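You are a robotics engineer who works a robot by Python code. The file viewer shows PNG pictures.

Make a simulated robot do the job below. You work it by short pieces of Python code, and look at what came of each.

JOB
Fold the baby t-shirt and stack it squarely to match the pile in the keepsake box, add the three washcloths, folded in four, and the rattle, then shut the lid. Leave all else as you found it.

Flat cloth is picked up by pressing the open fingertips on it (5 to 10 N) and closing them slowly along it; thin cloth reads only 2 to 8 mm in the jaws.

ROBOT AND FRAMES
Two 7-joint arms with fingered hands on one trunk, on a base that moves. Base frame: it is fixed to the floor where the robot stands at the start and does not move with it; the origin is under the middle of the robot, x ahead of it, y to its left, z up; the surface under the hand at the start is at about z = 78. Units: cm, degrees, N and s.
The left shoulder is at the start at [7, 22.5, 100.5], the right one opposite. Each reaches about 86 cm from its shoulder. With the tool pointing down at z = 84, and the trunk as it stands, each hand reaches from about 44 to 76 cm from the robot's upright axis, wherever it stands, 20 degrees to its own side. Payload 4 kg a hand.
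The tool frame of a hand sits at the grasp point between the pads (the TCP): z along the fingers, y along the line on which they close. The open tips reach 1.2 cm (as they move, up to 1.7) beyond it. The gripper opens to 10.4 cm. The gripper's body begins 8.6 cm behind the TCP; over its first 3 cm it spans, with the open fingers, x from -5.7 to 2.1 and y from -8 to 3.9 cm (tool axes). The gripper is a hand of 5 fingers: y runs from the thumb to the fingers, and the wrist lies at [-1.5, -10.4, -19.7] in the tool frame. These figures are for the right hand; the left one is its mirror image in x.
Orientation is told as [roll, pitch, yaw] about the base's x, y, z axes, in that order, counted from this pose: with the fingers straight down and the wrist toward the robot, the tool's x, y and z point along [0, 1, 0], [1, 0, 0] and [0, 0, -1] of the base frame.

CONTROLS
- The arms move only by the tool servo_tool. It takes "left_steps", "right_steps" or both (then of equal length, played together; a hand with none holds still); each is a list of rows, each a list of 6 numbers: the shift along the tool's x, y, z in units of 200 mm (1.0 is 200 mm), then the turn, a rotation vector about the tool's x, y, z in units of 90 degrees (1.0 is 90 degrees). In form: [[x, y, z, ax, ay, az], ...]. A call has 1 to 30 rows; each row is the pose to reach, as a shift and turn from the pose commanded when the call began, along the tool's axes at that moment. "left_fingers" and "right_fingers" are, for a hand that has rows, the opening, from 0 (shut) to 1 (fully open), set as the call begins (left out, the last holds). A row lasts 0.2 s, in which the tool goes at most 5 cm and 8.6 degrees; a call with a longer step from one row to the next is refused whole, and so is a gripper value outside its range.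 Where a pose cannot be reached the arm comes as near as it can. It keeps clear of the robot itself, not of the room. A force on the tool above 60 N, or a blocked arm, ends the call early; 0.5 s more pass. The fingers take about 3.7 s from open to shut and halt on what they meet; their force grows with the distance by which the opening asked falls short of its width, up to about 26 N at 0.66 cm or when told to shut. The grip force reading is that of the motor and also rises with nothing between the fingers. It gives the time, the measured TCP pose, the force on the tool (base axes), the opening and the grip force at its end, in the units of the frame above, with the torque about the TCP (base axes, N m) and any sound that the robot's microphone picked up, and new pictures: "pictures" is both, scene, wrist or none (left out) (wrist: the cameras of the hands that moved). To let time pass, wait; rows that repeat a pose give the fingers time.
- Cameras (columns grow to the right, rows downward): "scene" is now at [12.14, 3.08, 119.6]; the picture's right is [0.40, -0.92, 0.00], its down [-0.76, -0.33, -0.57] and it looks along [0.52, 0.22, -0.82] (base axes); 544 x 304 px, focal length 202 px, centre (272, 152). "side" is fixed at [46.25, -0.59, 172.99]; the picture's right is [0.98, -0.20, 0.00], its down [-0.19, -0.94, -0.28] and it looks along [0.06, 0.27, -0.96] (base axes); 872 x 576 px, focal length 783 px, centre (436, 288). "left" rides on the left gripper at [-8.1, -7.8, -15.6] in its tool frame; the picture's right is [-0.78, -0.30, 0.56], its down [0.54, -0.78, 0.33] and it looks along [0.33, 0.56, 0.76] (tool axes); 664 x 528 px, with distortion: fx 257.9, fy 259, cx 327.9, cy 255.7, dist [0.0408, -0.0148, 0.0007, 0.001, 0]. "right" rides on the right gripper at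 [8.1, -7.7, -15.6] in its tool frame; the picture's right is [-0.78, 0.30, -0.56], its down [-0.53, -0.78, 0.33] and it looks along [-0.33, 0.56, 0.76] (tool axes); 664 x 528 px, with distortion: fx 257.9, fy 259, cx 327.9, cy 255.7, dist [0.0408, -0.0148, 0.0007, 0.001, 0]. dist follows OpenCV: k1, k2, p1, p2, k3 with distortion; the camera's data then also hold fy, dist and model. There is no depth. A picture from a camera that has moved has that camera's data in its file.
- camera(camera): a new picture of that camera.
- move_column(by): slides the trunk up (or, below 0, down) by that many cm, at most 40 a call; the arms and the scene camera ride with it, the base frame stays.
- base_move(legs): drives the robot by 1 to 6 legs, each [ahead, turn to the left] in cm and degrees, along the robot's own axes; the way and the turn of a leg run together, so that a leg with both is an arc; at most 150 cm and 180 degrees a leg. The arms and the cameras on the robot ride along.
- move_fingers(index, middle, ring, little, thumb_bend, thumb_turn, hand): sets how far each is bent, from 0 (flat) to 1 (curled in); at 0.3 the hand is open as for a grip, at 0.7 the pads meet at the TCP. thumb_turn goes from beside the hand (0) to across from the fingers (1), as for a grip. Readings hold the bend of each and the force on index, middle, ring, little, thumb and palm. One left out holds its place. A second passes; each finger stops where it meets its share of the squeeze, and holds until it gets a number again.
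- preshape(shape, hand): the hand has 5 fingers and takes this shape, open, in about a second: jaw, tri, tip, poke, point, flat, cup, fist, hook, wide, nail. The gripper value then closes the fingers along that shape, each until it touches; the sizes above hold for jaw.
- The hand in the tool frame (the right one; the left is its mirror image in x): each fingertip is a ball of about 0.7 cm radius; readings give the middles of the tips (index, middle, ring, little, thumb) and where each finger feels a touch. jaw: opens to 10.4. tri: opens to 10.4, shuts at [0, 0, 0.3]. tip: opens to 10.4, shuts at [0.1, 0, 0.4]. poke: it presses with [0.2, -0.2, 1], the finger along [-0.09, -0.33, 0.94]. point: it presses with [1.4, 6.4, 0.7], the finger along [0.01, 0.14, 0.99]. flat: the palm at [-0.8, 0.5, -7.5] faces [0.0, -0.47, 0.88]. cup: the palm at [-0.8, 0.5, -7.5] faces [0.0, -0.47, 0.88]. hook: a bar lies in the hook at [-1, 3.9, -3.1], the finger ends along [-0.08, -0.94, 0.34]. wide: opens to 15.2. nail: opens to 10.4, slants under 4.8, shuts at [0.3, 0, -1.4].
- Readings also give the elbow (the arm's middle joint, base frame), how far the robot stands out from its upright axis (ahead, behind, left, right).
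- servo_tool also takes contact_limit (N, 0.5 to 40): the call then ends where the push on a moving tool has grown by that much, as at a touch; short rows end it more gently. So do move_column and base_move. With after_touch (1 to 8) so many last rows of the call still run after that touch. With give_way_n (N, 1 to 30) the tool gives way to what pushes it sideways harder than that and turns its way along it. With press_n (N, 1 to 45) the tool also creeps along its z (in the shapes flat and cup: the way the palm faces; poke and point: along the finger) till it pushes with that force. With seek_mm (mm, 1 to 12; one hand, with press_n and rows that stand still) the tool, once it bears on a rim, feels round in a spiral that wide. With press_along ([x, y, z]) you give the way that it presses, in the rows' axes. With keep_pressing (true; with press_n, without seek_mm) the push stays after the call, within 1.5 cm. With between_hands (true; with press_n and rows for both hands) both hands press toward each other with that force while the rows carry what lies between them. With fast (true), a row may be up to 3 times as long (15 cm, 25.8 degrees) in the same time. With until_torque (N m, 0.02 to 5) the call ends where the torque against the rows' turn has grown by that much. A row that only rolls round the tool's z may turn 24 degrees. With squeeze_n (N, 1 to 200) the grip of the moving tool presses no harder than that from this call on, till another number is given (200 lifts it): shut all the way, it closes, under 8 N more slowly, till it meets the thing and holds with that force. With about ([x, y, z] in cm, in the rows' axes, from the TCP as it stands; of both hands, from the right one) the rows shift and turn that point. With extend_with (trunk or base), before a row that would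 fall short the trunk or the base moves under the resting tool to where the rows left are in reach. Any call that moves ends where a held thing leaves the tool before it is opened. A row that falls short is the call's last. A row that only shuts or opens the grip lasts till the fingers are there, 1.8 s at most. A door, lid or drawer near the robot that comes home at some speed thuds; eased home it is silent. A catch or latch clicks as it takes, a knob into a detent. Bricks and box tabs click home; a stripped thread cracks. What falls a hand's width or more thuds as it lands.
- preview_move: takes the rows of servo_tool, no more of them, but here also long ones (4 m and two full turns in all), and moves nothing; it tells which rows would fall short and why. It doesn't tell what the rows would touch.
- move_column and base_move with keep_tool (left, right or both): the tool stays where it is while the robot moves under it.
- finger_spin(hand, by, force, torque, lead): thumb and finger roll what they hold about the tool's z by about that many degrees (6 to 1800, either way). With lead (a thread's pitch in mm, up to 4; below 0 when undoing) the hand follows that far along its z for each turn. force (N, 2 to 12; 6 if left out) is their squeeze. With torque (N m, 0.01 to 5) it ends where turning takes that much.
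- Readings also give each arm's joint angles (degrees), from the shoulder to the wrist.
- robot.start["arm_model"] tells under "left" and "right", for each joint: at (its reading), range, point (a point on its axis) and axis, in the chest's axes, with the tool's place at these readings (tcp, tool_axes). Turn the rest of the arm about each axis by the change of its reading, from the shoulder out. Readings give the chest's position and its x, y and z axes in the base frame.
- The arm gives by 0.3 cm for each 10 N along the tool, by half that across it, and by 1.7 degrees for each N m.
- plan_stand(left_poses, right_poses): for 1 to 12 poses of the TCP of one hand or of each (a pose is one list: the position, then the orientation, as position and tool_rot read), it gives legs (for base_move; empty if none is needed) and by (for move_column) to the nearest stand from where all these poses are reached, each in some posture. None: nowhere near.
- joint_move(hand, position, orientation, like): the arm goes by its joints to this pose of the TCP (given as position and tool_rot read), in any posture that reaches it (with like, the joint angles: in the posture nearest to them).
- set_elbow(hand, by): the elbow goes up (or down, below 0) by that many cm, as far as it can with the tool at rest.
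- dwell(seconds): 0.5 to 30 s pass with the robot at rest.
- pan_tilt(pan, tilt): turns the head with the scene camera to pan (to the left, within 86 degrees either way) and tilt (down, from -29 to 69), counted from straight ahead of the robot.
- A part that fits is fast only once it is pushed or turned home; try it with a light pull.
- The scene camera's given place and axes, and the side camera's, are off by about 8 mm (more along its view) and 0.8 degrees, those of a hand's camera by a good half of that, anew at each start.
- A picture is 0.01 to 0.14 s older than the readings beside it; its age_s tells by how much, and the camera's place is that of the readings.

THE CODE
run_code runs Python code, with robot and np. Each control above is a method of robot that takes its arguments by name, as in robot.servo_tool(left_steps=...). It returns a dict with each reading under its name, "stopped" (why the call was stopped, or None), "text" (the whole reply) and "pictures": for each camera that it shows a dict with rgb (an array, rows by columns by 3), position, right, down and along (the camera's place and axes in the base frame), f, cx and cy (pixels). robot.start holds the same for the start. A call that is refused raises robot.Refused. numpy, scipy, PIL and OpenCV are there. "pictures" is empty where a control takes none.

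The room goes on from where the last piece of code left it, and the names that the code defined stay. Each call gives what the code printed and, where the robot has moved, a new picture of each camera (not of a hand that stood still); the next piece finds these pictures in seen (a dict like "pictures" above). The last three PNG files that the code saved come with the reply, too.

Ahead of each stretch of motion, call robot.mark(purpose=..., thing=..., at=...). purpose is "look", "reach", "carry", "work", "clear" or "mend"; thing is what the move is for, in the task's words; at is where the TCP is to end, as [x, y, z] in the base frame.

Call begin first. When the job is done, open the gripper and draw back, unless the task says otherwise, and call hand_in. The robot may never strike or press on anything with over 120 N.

Request:
begin()

```text
The code runs in /workdir/runs/start0.
t: 0.0
left_position: [48.93, 36.61, 100.27]
left_tool_rot: [-0.2, 0.1, -0.1]
left_wrist_force: [0.0, 0.0, 0.0]
left_wrist_torque: [0.0, 0.0, 0.0]
left_grip_width: 10.37
left_finger_force: 0.1
left_shape: jaw
left_bend: [0.3, 0.3, 0.3, 0.3, 0.3, 0.97]
left_finger forces: [0.0, 0.0, 0.0, 0.1, 0.0, 0.0]
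left_fingertips: [[-0.65, 5.84, 0.26], [1.11, 5.91, 0.42], [2.82, 5.99, 0.02], [4.36, 5.7, -1.98], [0.07, -5.89, 0.17]]
left_joint angles: [85.3, 71.0, -46.3, 109.5, 79.6, -97.4, 32.9]
left_elbow: [19.2, 53.2, 100.9]
right_position: [60.4, -8.99, 91.36]
right_tool_rot: [0.0, 0.0, -0.1]
right_wrist_force: [0.0, 0.0, 0.0]
right_wrist_torque: [0.0, 0.0, 0.0]
right_grip_width: 10.37
right_finger_force: 0.0
right_shape: jaw
right_bend: [0.3, 0.3, 0.3, 0.3, 0.3, 0.97]
right_finger forces: [0.1, 0.0, 0.0, 0.0, 0.0, 0.0]
right_fingertips: [[0.68, 5.82, 0.25], [-1.14, 5.82, 0.45], [-2.78, 5.87, 0.06], [-4.32, 5.74, -1.92], [-0.01, -5.94, 0.22]]
right_joint angles: [82.3, 25.9, -60.4, 96.0, 51.1, -98.6, 56.5]
right_elbow: [37.3, -35.3, 97.4]
trunk travel left (down, up): [-50.0, 44.0]
robot x, y, heading: [-0.17, -0.18, 0.1]
stands out: [68.0, 27.0, 61.0, 43.0]
chest position: [0.02, 0.02, 100.47]
chest axes: [[1.0, 0.0, -0.0002], [0.0, 1.0, -0.0001], [0.0002, 0.0001, 1.0]]
head pan, tilt: [23.3, 55.6]
at 0 s; pictures: scene, right, left, side
```

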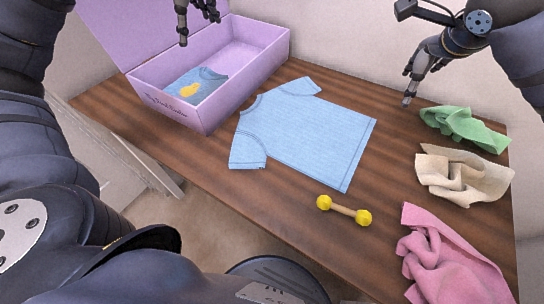

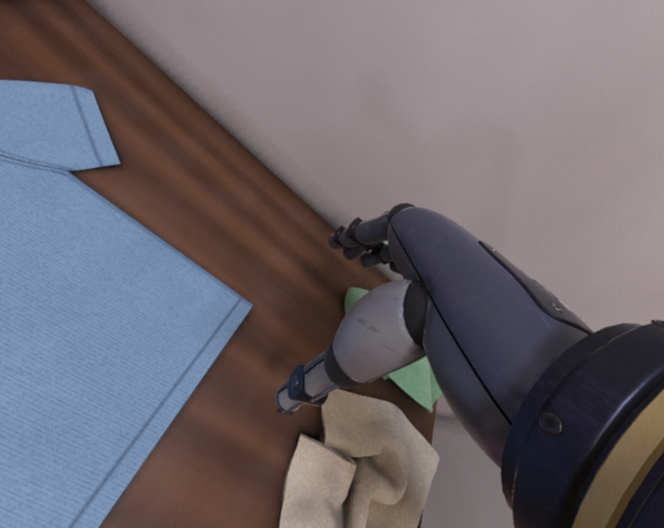

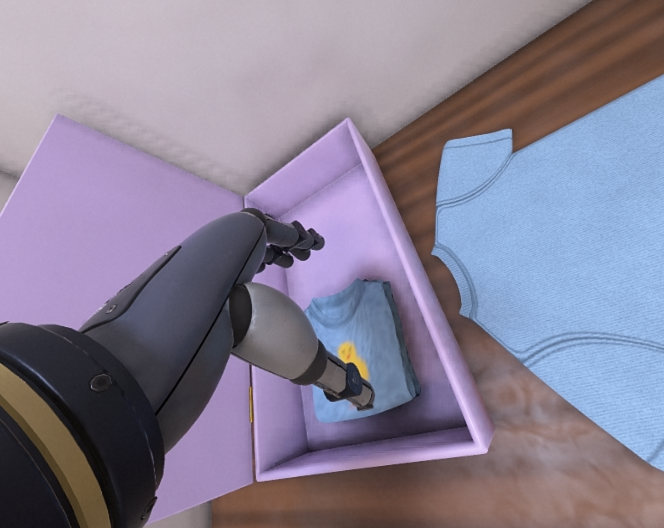

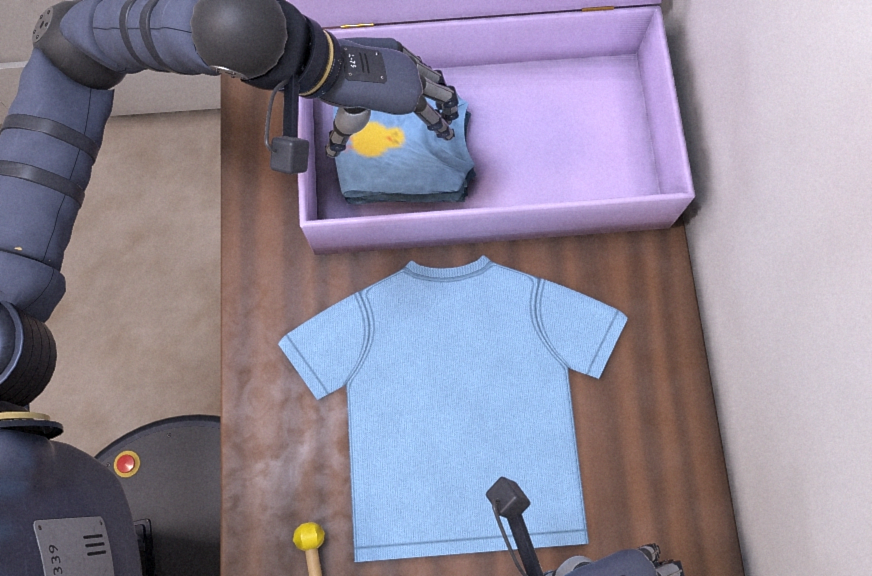

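```python
import numpy as np, cv2, json
from PIL import Image
print(robot.start.keys())
for k,v in robot.start['pictures'].items():
    print(k,{a:(b if a!='rgb' else b.shape) for a,b in v.items()})
print(robot.start['arm_model'])
import os; print(os.getcwd(), os.listdir('.'))
P0=robot.start['pictures']
def up(p,name,s=2,box=None):
    im=p['rgb'] if isinstance(p,dict) else p
    if box is not None: im=im[box[1]:box[3],box[0]:box[2]]
    im=cv2.resize(im,None,fx=s,fy=s,interpolation=cv2.INTER_CUBIC)
    Image.fromarray(im).save(name)
up(P0['scene'],'a.png',3)
up(P0['side'],'b.png',2)
up(P0['left'],'c.png',2)
```

```text
dict_keys(['stopped', 'text', 't', 'left_position', 'left_tool_rot', 'left_wrist_force', 'left_wrist_torque', 'left_grip_width', 'left_finger_force', 'left_shape', 'left_bend', 'left_finger forces', 'left_fingertips', 'left_joint angles', 'left_elbow', 'right_position', 'right_tool_rot', 'right_wrist_force', 'right_wrist_torque', 'right_grip_width', 'right_finger_force', 'right_shape', 'right_bend', 'right_finger forces', 'right_fingertips', 'right_joint angles', 'right_elbow', 'trunk travel left (down, up)', 'robot x, y, heading', 'stands out', 'chest position', 'chest axes', 'head pan, tilt', 'pictures', 'arm_model'])
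scene {'position': array([ 12.14,   3.08, 119.6 ]), 'right': array([ 0.3956, -0.9184,  0.    ]), 'down': array([-0.7576, -0.3264, -0.5653]), 'along': array([ 0.5192,  0.2236, -0.8249]), 'f': 201.5, 'cx': 272.0, 'cy': 152.0, 'age_s': 0.023, 'rgb': (304, 544, 3)}
right {'position': array([ 52.74,  -0.91, 106.92]), 'right': array([ 0.2956, -0.7763,  0.5567]), 'down': array([-0.7769, -0.5345, -0.3327]), 'along': array([ 0.5558, -0.3341, -0.7612]), 'f': 257.9, 'cx': 327.9, 'cy': 255.7, 'fy': 259.0, 'dist': array([ 0.0408, -0.0148,  0.0007,  0.001 ,  0.    ]), 'model': 'radial', 'age_s': 0.029, 'rgb': (528, 664, 3)}
left {'position': array([ 41.26,  28.59, 115.95]), 'right': array([-0.2972, -0.7784, -0.553 ]), 'down': array([-0.7764,  0.5341, -0.3345]), 'along': array([ 0.5557,  0.3299, -0.7631]), 'f': 257.9, 'cx': 327.9, 'cy': 255.7, 'fy': 259.0, 'dist': array([ 0.0408, -0.0148,  0.0007,  0.001 ,  0.    ]), 'model': 'radial', 'age_s': 0.032, 'rgb': (528, 664, 3)}
side {'position': array([ 46.25,  -0.59, 172.99]), 'right': array([ 0.9793, -0.2024,  0.    ]), 'down': array([-0.1945, -0.9409, -0.2771]), 'along': array([ 0.0561,  0.2714, -0.9608]), 'f': 783.2, 'cx': 436.0, 'cy': 288.0, 'age_s': 0.044, 'rgb': (576, 872, 3)}
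{'left': {'at': [85.34, 70.98, -46.29, 109.47, 79.59, -97.41, 32.88], 'range': [[-66.0, 170.0], [-23.0, 147.0], [-147.0, 147.0], [2.0, 144.0], [-164.0, 164.0], [-115.0, 115.0], [-172.0, 172.0]], 'point': [[6.98, 15.49, 0.01], [6.98, 22.49, 0.01], [10.2, 31.85, -0.25], [19.18, 53.21, 0.41], [26.1, 49.51, 6.79], [38.47, 38.18, 19.57], [41.78, 38.16, 15.17]], 'axis': [[0.0, -1.0, -0.0001], [0.081, -0.0001, 0.9967], [-0.3249, -0.9454, 0.0263], [0.5926, -0.2252, -0.7734], [-0.5867, 0.5373, -0.6059], [-0.4358, -0.8401, -0.323], [-0.6012, 0.0047, 0.7991]], 'slides': [False, False, False, False, False, False, False], 'tcp': [48.89, 36.58, -0.16], 'tool_axes': [[0.0024, 1.0, -0.0041], [1.0, -0.0024, -0.0008], [-0.0008, -0.0041, -1.0]]}, 'right': {'at': [82.26, 25.87, -60.41, 95.97, 51.08, -98.59, 56.5], 'range': [[-66.0, 170.0], [-23.0, 147.0], [-147.0, 147.0], [2.0, 144.0], [-164.0, 164.0], [-115.0, 115.0], [-172.0, 172.0]], 'point': [[6.98, -15.51, 0.01], [6.98, -22.51, 0.0], [15.81, -26.83, -1.19], [37.29, -35.34, -3.12], [42.6, -27.88, 1.18], [49.92, -10.52, 10.64], [53.23, -10.52, 6.25]], 'axis': [[0.0, -1.0, -0.0001], [-0.1345, 0.0001, -0.9909], [0.8916, -0.4363, -0.1211], [-0.0964, -0.4444, 0.8906], [0.3472, 0.8236, 0.4485], [0.6652, -0.5534, 0.5013], [0.6018, -0.0002, -0.7987]], 'slides': [False, False, False, False, False, False, False], 'tcp': [60.37, -9.02, -9.08], 'tool_axes': [[0.0015, 1.0, 0.0009], [1.0, -0.0015, 0.0], [0.0, 0.0009, -1.0]]}}
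/workdir/runs/start0 ['now.json', '.link', '.new', '.mark', '.shown', 'printed.txt', 'pics']
at 0 s; pictures: a.png, b.png, c.png
```

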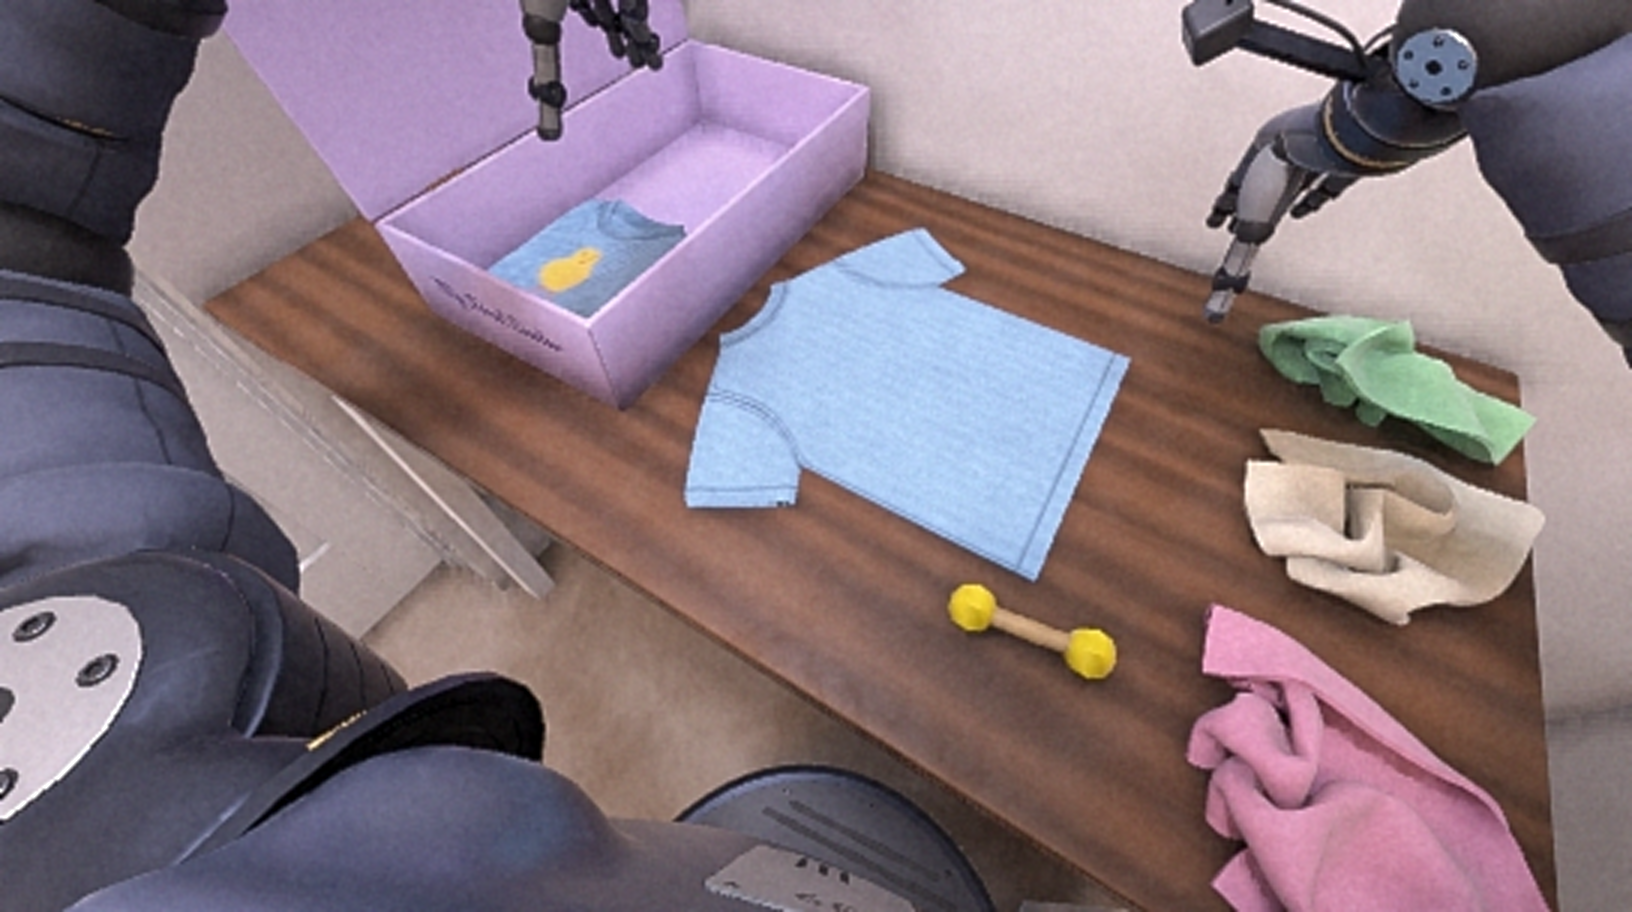

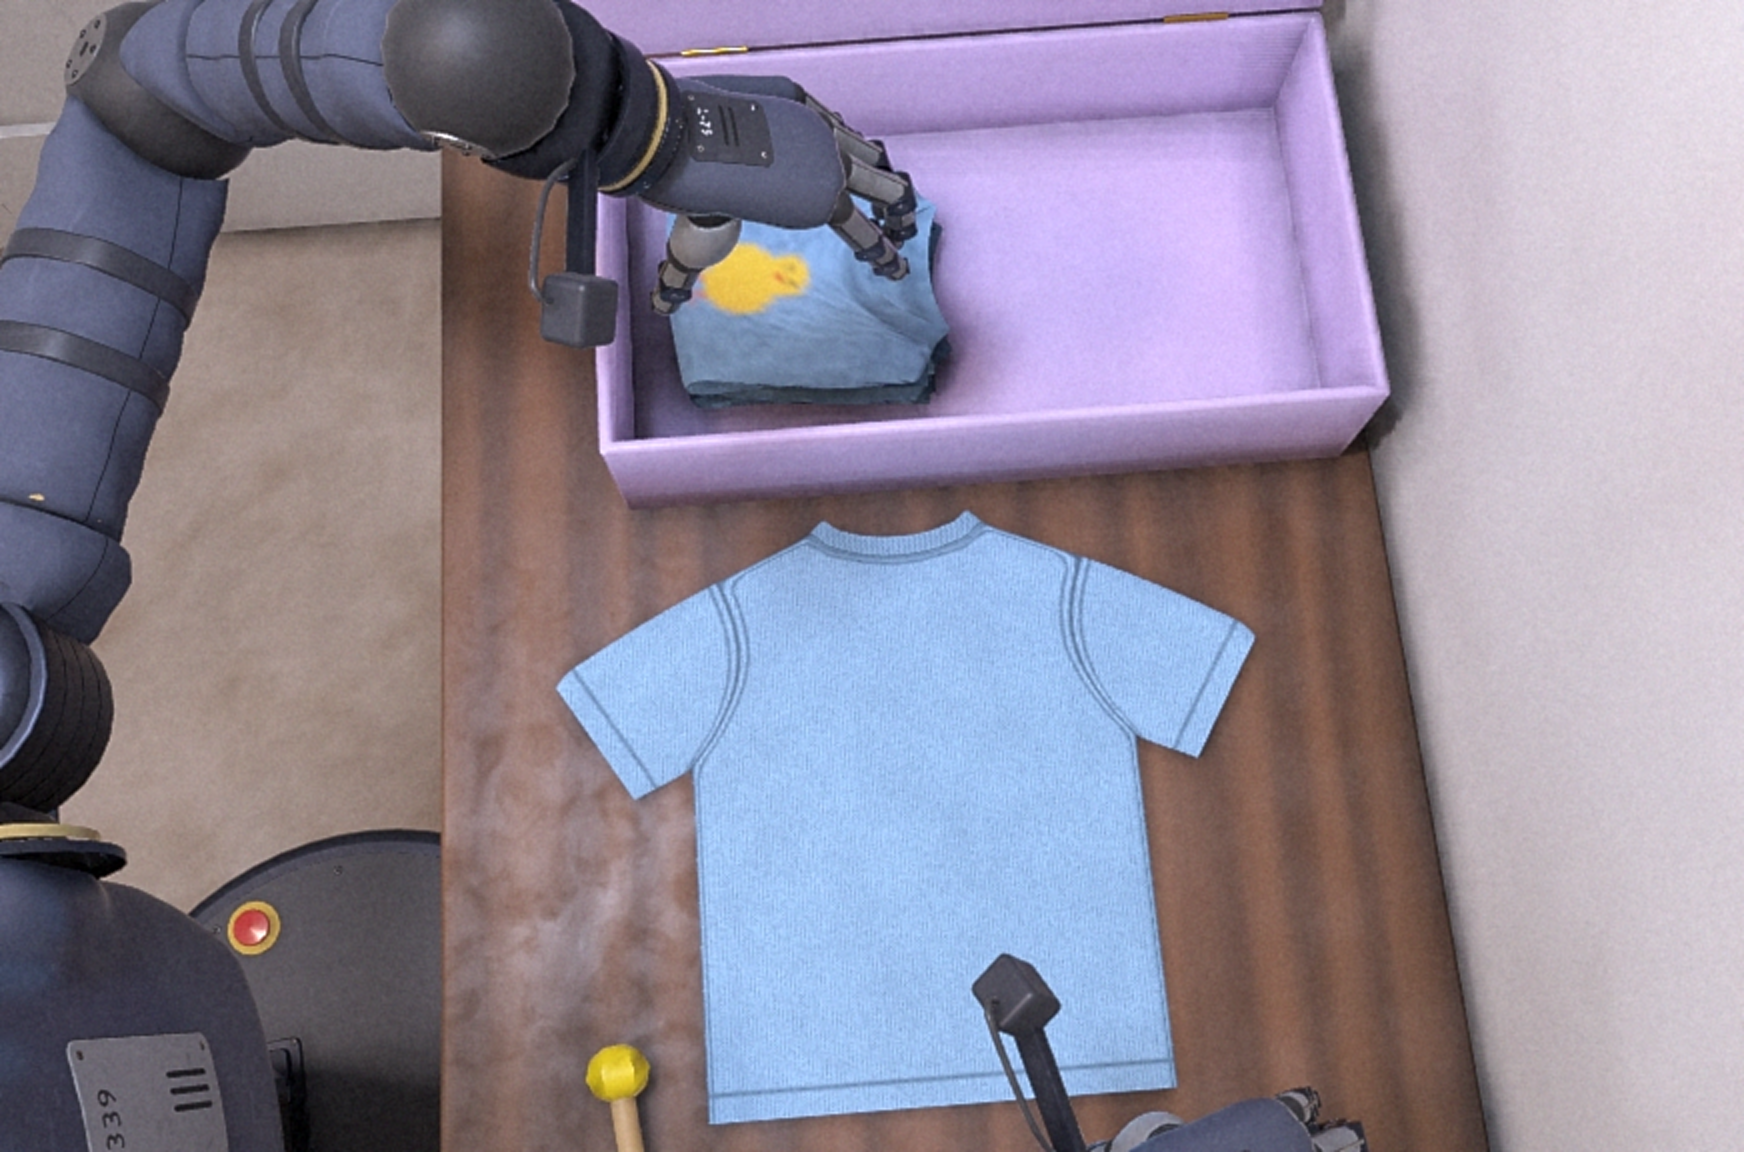

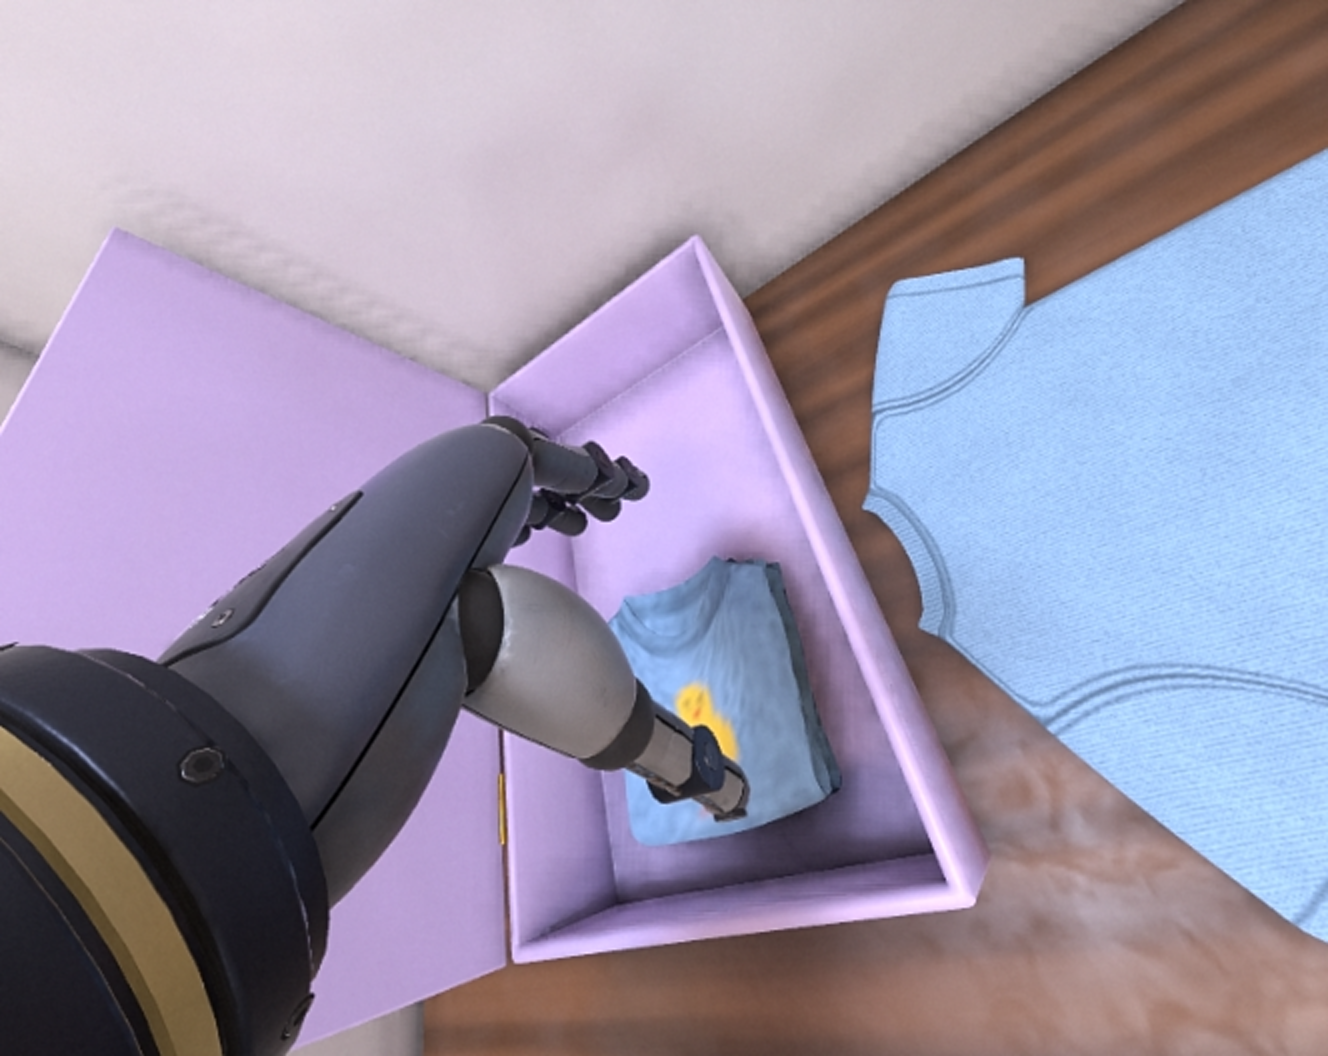

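```python
from scipy.spatial.transform import Rotation as Rot
def camK(p):
    return np.array([[p['f'],0,p['cx']],[0,p.get('fy',p['f']),p['cy']],[0,0,1.]])
def camR(p): return np.array([p['right'],p['down'],p['along']],float)
def proj(p,X):
    X=np.atleast_2d(np.array(X,float)); c=(X-np.array(p['position']))@camR(p).T
    x=c[:,0]/c[:,2]; y=c[:,1]/c[:,2]
    bad=(c[:,2]<=0.5)
    if 'dist' in p:
        k1,k2,p1,p2,k3=p['dist']; r2=x*x+y*y; g=1+k1*r2+k2*r2**2+k3*r2**3
        bad|=(r2>3.3)
        x,y=x*g+2*p1*x*y+p2*(r2+2*x*x), y*g+p1*(r2+2*y*y)+2*p2*x*y
    uv=np.stack([x*p['f']+p['cx'],y*p.get('fy',p['f'])+p['cy']],1)
    uv[bad]=-1e4
    return uv
def ray(p,uv):
    uv=np.array(uv,float).reshape(-1,1,2)
    n=cv2.undistortPoints(uv,camK(p),np.array(p.get('dist',np.zeros(5)),float)).reshape(-1,2)
    d=np.c_[n,np.ones(len(n))]@camR(p)
    return d/np.linalg.norm(d,axis=1,keepdims=True)
def bp(p,uv,z=78.0):
    d=ray(p,uv); o=np.array(p['position'],float)
    r=o+d*((z-o[2])/d[:,2])[:,None]
    return r[0] if len(r)==1 else r
def tri(obs):
    A=np.zeros((3,3));b=np.zeros(3)
    for p,uv in obs:
        d=ray(p,uv)[0];M=np.eye(3)-np.outer(d,d);A+=M;b+=M@np.array(p['position'])
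    X=np.linalg.solve(A,b)
    return X,[np.round(proj(p,X)[0]-uv,1) for p,uv in obs]
def ortho(p,xr,yr,z=78.,s=12,grid=5,name=None,pts=None):
    # picture: up = +x, left = +y
    H=int((xr[1]-xr[0])*s);W=int((yr[1]-yr[0])*s)
    xs=xr[1]-(np.arange(H)+.5)/s; ys=yr[1]-(np.arange(W)+.5)/s
    X,Y=np.meshgrid(xs,ys,indexing='ij')
    uv=proj(p,np.stack([X.ravel(),Y.ravel(),np.full(X.size,z)],1)).astype(np.float32)-0.5*0
    im=cv2.remap(p['rgb'],uv[:,0].reshape(H,W),uv[:,1].reshape(H,W),cv2.INTER_CUBIC)
    im=np.ascontiguousarray(im)
    if grid:
        ov=im.copy()
        for x in np.arange(np.ceil(xr[0]/grid)*grid,xr[1],grid):
            r=int((xr[1]-x)*s);cv2.line(ov,(0,r),(W,r),(255,255,255),1)
        for y in np.arange(np.ceil(yr[0]/grid)*grid,yr[1],grid):
            c=int((yr[1]-y)*s);cv2.line(ov,(c,0),(c,H),(255,255,255),1)
        im=cv2.addWeighted(ov,.35,im,.65,0)
        for x in np.arange(np.ceil(xr[0]/grid)*grid,xr[1],grid):
            r=int((xr[1]-x)*s);cv2.putText(im,'%g'%x,(2,r-2),0,.45,(255,255,0),1)
        for y in np.arange(np.ceil(yr[0]/grid)*grid,yr[1],grid):
            c=int((yr[1]-y)*s);cv2.putText(im,'%g'%y,(c+2,12),0,.45,(255,255,0),1)
    if pts is not None:
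        for q in pts: cv2.circle(im,(int((yr[1]-q[1])*s),int((xr[1]-q[0])*s)),3,(255,0,0),-1)
    if name: Image.fromarray(im).save(name)
    return im
np.set_printoptions(precision=2,suppress=True,linewidth=160)
ortho(P0['side'],(15,95),(-50,70),name='a.png')
ortho(P0['scene'],(15,95),(-50,70),name='b.png')
# triangulate shirt corners
S,C,L,R=P0['side'],P0['scene'],P0['left'],P0['right']
print('hem near',tri([(S,(710/2,1123/2)),(C,(1034/3,579/3))]))
print('hem far',tri([(S,(1176/2,1087/2)),(C,(1130/3,358/3)),(R,(252,304))]))
print('far sleeve low',tri([(S,(1198/2,757/2)),(C,(965/3,270/3)),(R,(120,164)),(L,(1024/2,258/2))]))
print('collar near',tri([(S,(822/2,520/2)),(C,(720/3,333/3)),(L,(921/2,627/2))]))
print('collar far',tri([(S,(967/2,511/2)),(C,(772/3,284/3)),(L,(863/2,507/2))]))
print('box top near right',tri([(S,(602/2,453/2)),(C,(590/3,325/3)),(L,(975/2,905/2))]))
print('box top far right',tri([(S,(1389/2,392/2)),(C,(868/3,87/3)),(L,(697/2,235/2))]))
print('box top far left',tri([(S,(1322/2,10/2)),(C,(690/3,40/3)),(L,(489/2,397/2))]))
print('box top near left',tri([(C,(376/3,224/3)),(L,(513/2,962/2))]))
print('box bot near right',tri([(S,(630/2,507/2)),(C,(620/3,408/3)),(L,(989/2,856/2))]))
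```

```text
hem near (array([35.76, -4.44, 76.07]), [array([-0.3,  4.9]), array([-2.2, -1.3])])
hem far (array([63.09, -7.98, 75.52]), [array([0.2, 4.1]), array([-3.4, -1. ]), array([3.7, 2. ])])
far sleeve low (array([68.81, 10.65, 77.35]), [array([-1.7,  3.4]), array([-2.4, -3.7]), array([11. ,  7.4]), array([0.1, 3.8])])
collar near (array([49.64, 30.52, 75.98]), [array([2.1, 4.5]), array([-1.9, -0.6]), array([-0.5,  0.1])])
collar far (array([59.23, 29.28, 75.55]), [array([3.4, 4.8]), array([-1.8, -1.1]), array([0.6, 1.8])])
box top near right (array([37.29, 34.03, 86.38]), [array([0.8, 3.4]), array([-3.2, -0.5]), array([-0.4, -6. ])])
box top far right (array([83.97, 28.02, 86.49]), [array([3.9, 5.4]), array([-1.5, -2.9]), array([2.4, 4.1])])
box top far left (array([87.89, 54.69, 85.97]), [array([4.6, 3.7]), array([-2.7, -2.9]), array([4. , 1.8])])
box top near left (array([40.85, 60.21, 86.36]), [array([-3.7, -1.7]), array([ 6.2, -6.1])])
box bot near right (array([37.38, 34.24, 75.82]), [array([0.5, 2.9]), array([-1.5, -0.3]), array([-1.2, -1.8])])
at 0 s; pictures: a.png, b.png
```

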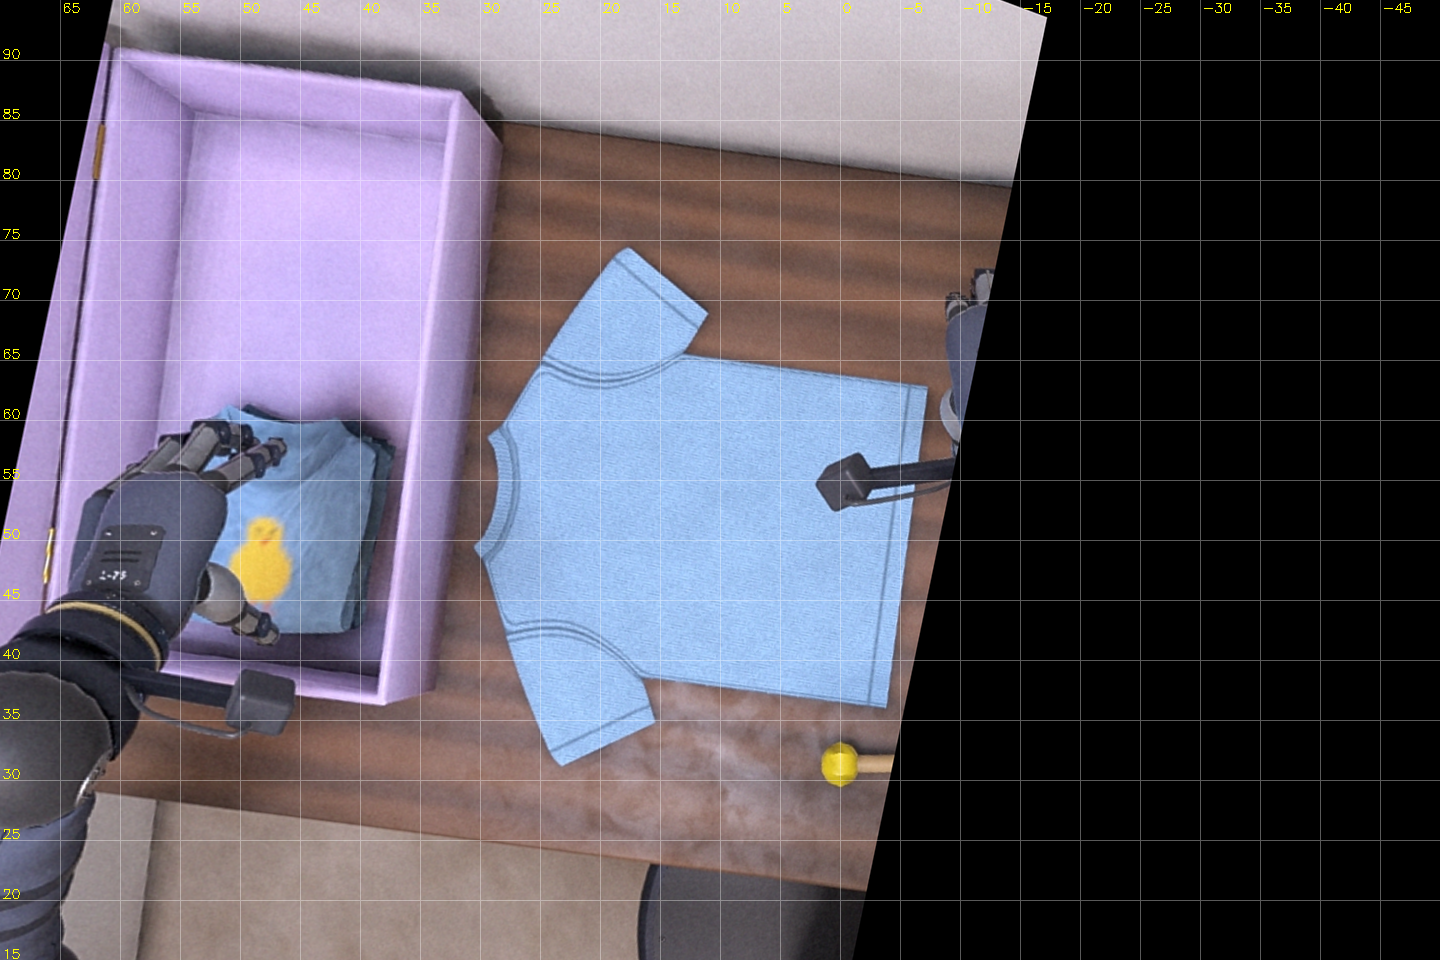

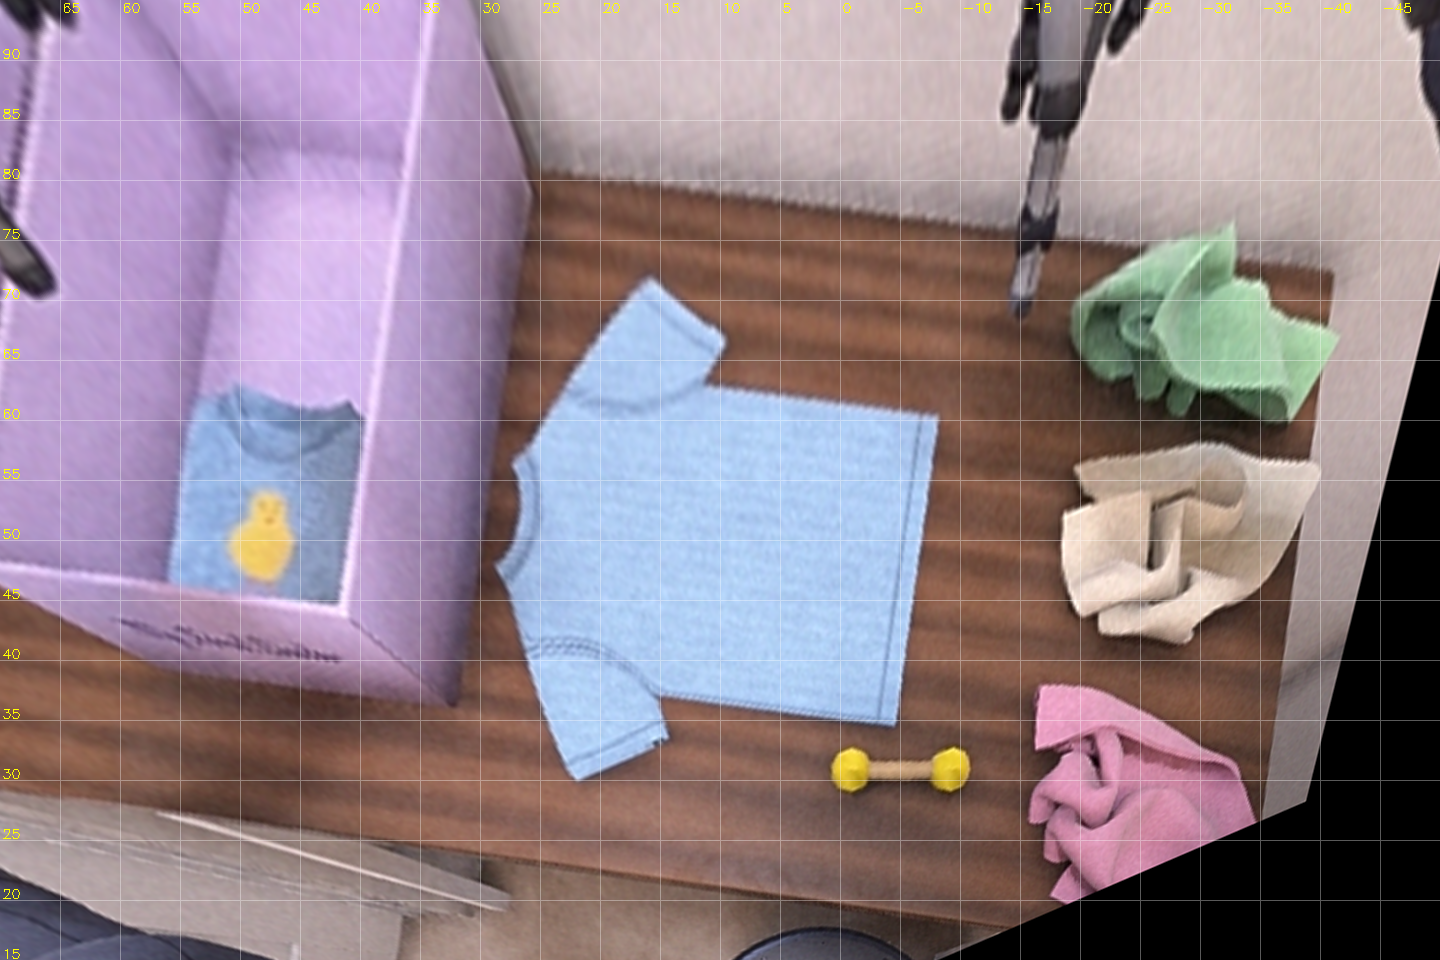

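```python
from scipy.optimize import least_squares
def R_of(rot): # base-frame tool axes (columns)
    R0=np.array([[0,1,0],[1,0,0],[0,0,-1.]]).T
    return Rot.from_euler('xyz',rot,degrees=True).as_matrix()@R0
def rot_of(Rm):
    R0=np.array([[0,1,0],[1,0,0],[0,0,-1.]]).T
    return Rot.from_matrix(Rm@R0.T).as_euler('xyz',degrees=True)
def adj(p,e):
    q=dict(p); Rm=camR(p); dR=Rot.from_rotvec(np.radians(e[3:6])).as_matrix()
    R2=dR@Rm
    q['right'],q['down'],q['along']=R2; q['position']=np.array(p['position'])+Rm.T@e[:3]
    return q
def subpix(p,uv,w=4):
    g=cv2.cvtColor(p['rgb'],cv2.COLOR_RGB2GRAY); c=np.array([[uv]],np.float32)
    return cv2.cornerSubPix(g,c,(w,w),(-1,-1),(3,30,.01))[0,0]
def d(x,y,s): return ((x+.5)/s-.5,(y+.5)/s-.5)
obs={
'hemN':{'side':d(710,1123,2),'scene':d(1034,579,3)},
'hemF':{'side':d(1176,1087,2),'scene':d(1130,358,3),'right':(252,304)},
'slFlow':{'side':d(1198,757,2),'scene':d(965,270,3),'right':(120,164),'left':d(1024,258,2)},
'pitF':{'side':d(1137,738,2),'scene':d(943,287,3),'right':(71,171),'left':d(1027,307,2)},
'slFhi':{'side':d(1255,635,2),'scene':d(921,227,3),'right':(92,88),'left':d(890,283,2)},
'slNlow':{'side':d(637,800,2),'scene':d(796,505,3)},
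'slNhi':{'side':d(556,688,2),'scene':d(687,506,3)},
'pitN':{'side':d(693,771,2),'scene':d(801,469,3)},
'colN':{'side':d(822,520,2),'scene':d(720,333,3),'left':d(921,627,2)},
'colF':{'side':d(967,511,2),'scene':d(772,284,3),'left':d(863,507,2)},
'bNRb':{'side':d(630,507,2),'scene':d(620,408,3),'left':d(989,856,2)},
'bNR':{'side':d(602,453,2),'scene':d(590,325,3),'left':d(975,905,2)},
'bFR':{'side':d(1389,392,2),'scene':d(868,87,3),'left':d(697,235,2)},
'bFL':{'side':d(1322,10,2),'scene':d(690,40,3),'left':d(489,397,2)},
'bNL':{'scene':d(376,224,3),'left':d(513,962,2)},
}
ontable=['hemN','hemF','slFlow','pitF','slFhi','slNlow','slNhi','pitN','colN','colF','bNRb']
cams=['side','scene','left','right']; names=list(obs)
# finger tips as known points
def tipw(st,h,i): return np.array(st[h+'_position'])+R_of(st[h+'_tool_rot'])@np.array(st[h+'_fingertips'][i])
for h in ['left','right']:
    for i in [0,4]:
        print(h,i,tipw(robot.start,h,i),{c:proj(P0[c],tipw(robot.start,h,i))[0] for c in cams})
def res(x,zt=None):
    E=x[:24].reshape(4,6); z=x[24]; X=x[25:].reshape(-1,3); r=[]
    cp={c:adj(P0[c],E[i]) for i,c in enumerate(cams)}
    for j,n in enumerate(names):
        for c,uv in obs[n].items(): r+=list((proj(cp[c],X[j])[0]-uv)/0.8)
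        if n in ontable: r.append((X[j,2]-z)/.1)
    for i,c in enumerate(cams):
        k=1 if i<2 else .55
        r+=list(E[i,:3]/(k*np.array([.5,.5,.9])))+list(E[i,3:]/(k*.5))
    if zt is not None: r.append((z-zt)/.05)
    return np.array(r)
x0=np.r_[np.zeros(24),76.5,np.concatenate([tri([(P0[c],uv) for c,uv in obs[n].items()])[0] for n in names])]
s=least_squares(res,x0,loss='soft_l1')
print(s.cost,s.x[:24].reshape(4,6),s.x[24])
for n,X in zip(names,s.x[25:].reshape(-1,3)): print(n,X)
```

```text
left 0 [ 54.77  35.95 100.  ] {'side': array([445.21, 134.21]), 'scene': array([213.19,  10.99]), 'left': array([317.12, 241.37]), 'right': array([-10000., -10000.])}
left 4 [ 43.04  36.69 100.11] {'side': array([331.3 , 148.35]), 'scene': array([177.22,  33.23]), 'left': array([359.87, 392.87]), 'right': array([-10000., -10000.])}
right 0 [66.22 -8.32 91.11] {'side': array([648.93, 550.88]), 'scene': array([402.95,  65.1 ]), 'left': array([-10000., -10000.]), 'right': array([338.88, 240.95])}
right 4 [54.46 -8.99 91.14] {'side': array([535.3 , 583.52]), 'scene': array([403.16,  95.28]), 'left': array([-10000., -10000.]), 'right': array([294.62, 393.36])}
13.081061088737314 [[-0.12 -0.05  0.14  0.    0.1  -0.24]
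 [-0.37 -0.93 -0.35 -0.6   0.45  0.3 ]
 [ 0.04  0.07  0.13  0.11  0.   -0.06]
 [ 0.13  0.08  0.31  0.04 -0.08  0.06]] 78.19308960788547
hemN [35.75 -3.61 78.21]
hemF [62.29 -7.18 78.19]
slFlow [68.48 10.99 78.24]
pitF [65.21 12.94 78.13]
slFhi [74.13 17.73 78.21]
slNlow [34.67 15.46 78.18]
slNhi [30.93 23.34 78.19]
pitN [38.26 16.52 78.16]
colN [49.13 30.52 78.23]
colF [58.28 29.28 78.19]
bNRb [37.39 34.   78.2 ]
bNR [37.22 33.9  88.34]
bFR [82.63 28.17 88.19]
bFL [86.35 54.1  87.78]
bNL [40.54 59.27 88.26]
at 0 s; pictures: none, as the robot has not moved
```

```python
CE={c:s.x[:24].reshape(4,6)[i].copy() for i,c in enumerate(cams)}
ZT=78.2
def cal(p,c): return adj(p,CE[c])
def pic(c):
    r=robot.camera(camera=c); return cal(r['pictures'][c],c)
AM=robot.start['arm_model']
def fk(h,q,full=False):
    m=AM[h]; Rm=np.eye(3); t=np.zeros(3); pts=[];axs=[]
    for i in range(7):
        a=np.array(m['axis'][i]);a=a/np.linalg.norm(a);p=np.array(m['point'][i])
        pts.append(Rm@p+t);axs.append(Rm@a)
        Ri=Rot.from_rotvec(a*np.radians(q[i]-m['at'][i])).as_matrix()
        t=t+Rm@(p-Ri@p); Rm=Rm@Ri
    P=Rm@np.array(m['tcp'])+t; T=Rm@np.array(m['tool_axes']).T
    return (P,T,np.array(pts),np.array(axs)) if full else (P,T)
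def ik(h,P,T,q0=None,it=80,marg=3):
    m=AM[h]; q=np.array(m['at'] if q0 is None else q0,float); rg=np.array(m['range'])
    lo,hi=rg[:,0]+marg,rg[:,1]-marg; mid=rg.mean(1); half=(rg[:,1]-rg[:,0])/2
    for k in range(it):
        p,t,pts,ax=fk(h,q,True)
        e=np.r_[P-p,20*Rot.from_matrix(T@t.T).as_rotvec()]
        if np.linalg.norm(e)<.05: break
        J=np.r_[np.cross(ax,p-pts).T,20*ax.T]
        w=np.ones(7)
        for _ in range(3):
            Jw=J*w; dq=w*(Jw.T@np.linalg.solve(Jw@Jw.T+4*np.eye(6),e))
            dq=np.degrees(dq); bad=((q<=lo+1e-6)&(dq<0))|((q>=hi-1e-6)&(dq>0))
            if not bad.any(): break
            w[bad]=0
        dq*=min(1,15/max(1e-9,np.abs(dq).max())); q=np.clip(q+dq,lo,hi)
    return q,np.linalg.norm(e),pts
for dz in [0,10,20,30]:
    print('trunk',dz)
    for y in [-30,-15,0,15]:
        print(y,''.join('%3d'%x if ik('right',np.array([x,y,79-100.47-dz]),R_of([0,0,0]))[1]<.2 else '  .' for x in range(20,86,3)))
S=cal(P0['side'],'side');C=cal(P0['scene'],'scene');L=cal(P0['left'],'left');R=cal(P0['right'],'right')
print('duck head',tri([(S,d(790,272,2)),(C,d(588,258,3)),(L,d(692,702,2))]))
print('pile collar R',tri([(S,d(948,330,2)),(C,d(684,227,3)),(L,d(718,558,2))]))
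print('pile collar L',tri([(S,d(935,205,2)),(C,d(611,201,3)),(L,d(623,598,2))]))
up(P0['side'],'a.png',6,(300,70,520,230)); up(P0['left'],'b.png',6,(280,250,450,440)); up(P0['scene'],'c.png',10,(150,55,250,120))
```

```text
trunk 0
-30   .  .  .  .  .  .  . 41 44 47 50 53 56 59 62 65 68 71 74 77 80  .
-15   .  .  .  .  .  .  .  . 44 47 50 53 56 59 62 65 68 71 74 77 80  .
0   .  .  .  . 32 35 38 41 44 47 50 53 56 59 62 65 68 71 74 77  .  .
15   .  .  . 29 32 35 38 41 44 47 50 53 56 59 62 65 68  .  .  .  .  .
trunk 10
-30   .  .  .  .  .  . 38 41 44 47 50 53 56 59 62 65 68 71 74 77 80  .
-15   .  .  .  .  .  .  . 41 44 47 50 53 56 59 62 65 68 71 74 77 80  .
0   .  . 26 29 32 35 38 41 44 47 50 53 56 59 62 65 68 71 74 77  .  .
15   .  . 26 29 32 35 38 41 44 47 50 53 56 59 62 65  .  .  .  .  .  .
trunk 20
-30   .  . 26 29 32 35 38 41 44 47 50 53 56 59 62 65 68 71 74 77  .  .
-15   .  .  . 29 32 35 38 41 44 47 50 53 56 59 62 65 68 71 74 77  .  .
0  20 23 26 29 32 35 38 41 44 47 50 53 56 59 62 65 68 71 74  .  .  .
15   . 23 26 29 32 35 38 41 44 47 50 53 56 59 62  .  .  .  .  .  .  .
trunk 30
-30  20 23 26 29 32 35 38 41 44 47 50 53 56 59 62 65 68 71  .  .  .  .
-15  20 23 26 29 32 35 38 41 44 47 50 53 56 59 62 65 68 71  .  .  .  .
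0  20 23 26 29 32 35 38 41 44 47 50 53 56 59 62 65 68  .  .  .  .  .
15  20 23 26 29 32 35 38 41 44 47 50 53 56  .  .  .  .  .  .  .  .  .
duck head (array([50.41, 46.04, 81.88]), [array([1.1, 1. ]), array([-0.4, -0.2]), array([-0.1,  0.5])])
pile collar R (array([59.36, 40.19, 81.39]), [array([0.1, 1.4]), array([-0.2, -0. ]), array([-0.8, -0.1])])
pile collar L (array([60.41, 49.42, 81.54]), [array([-1. , -1.8]), array([ 1.9, -0.1]), array([-0.6,  2.2])])
at 0 s; pictures: a.png, b.png, c.png
```

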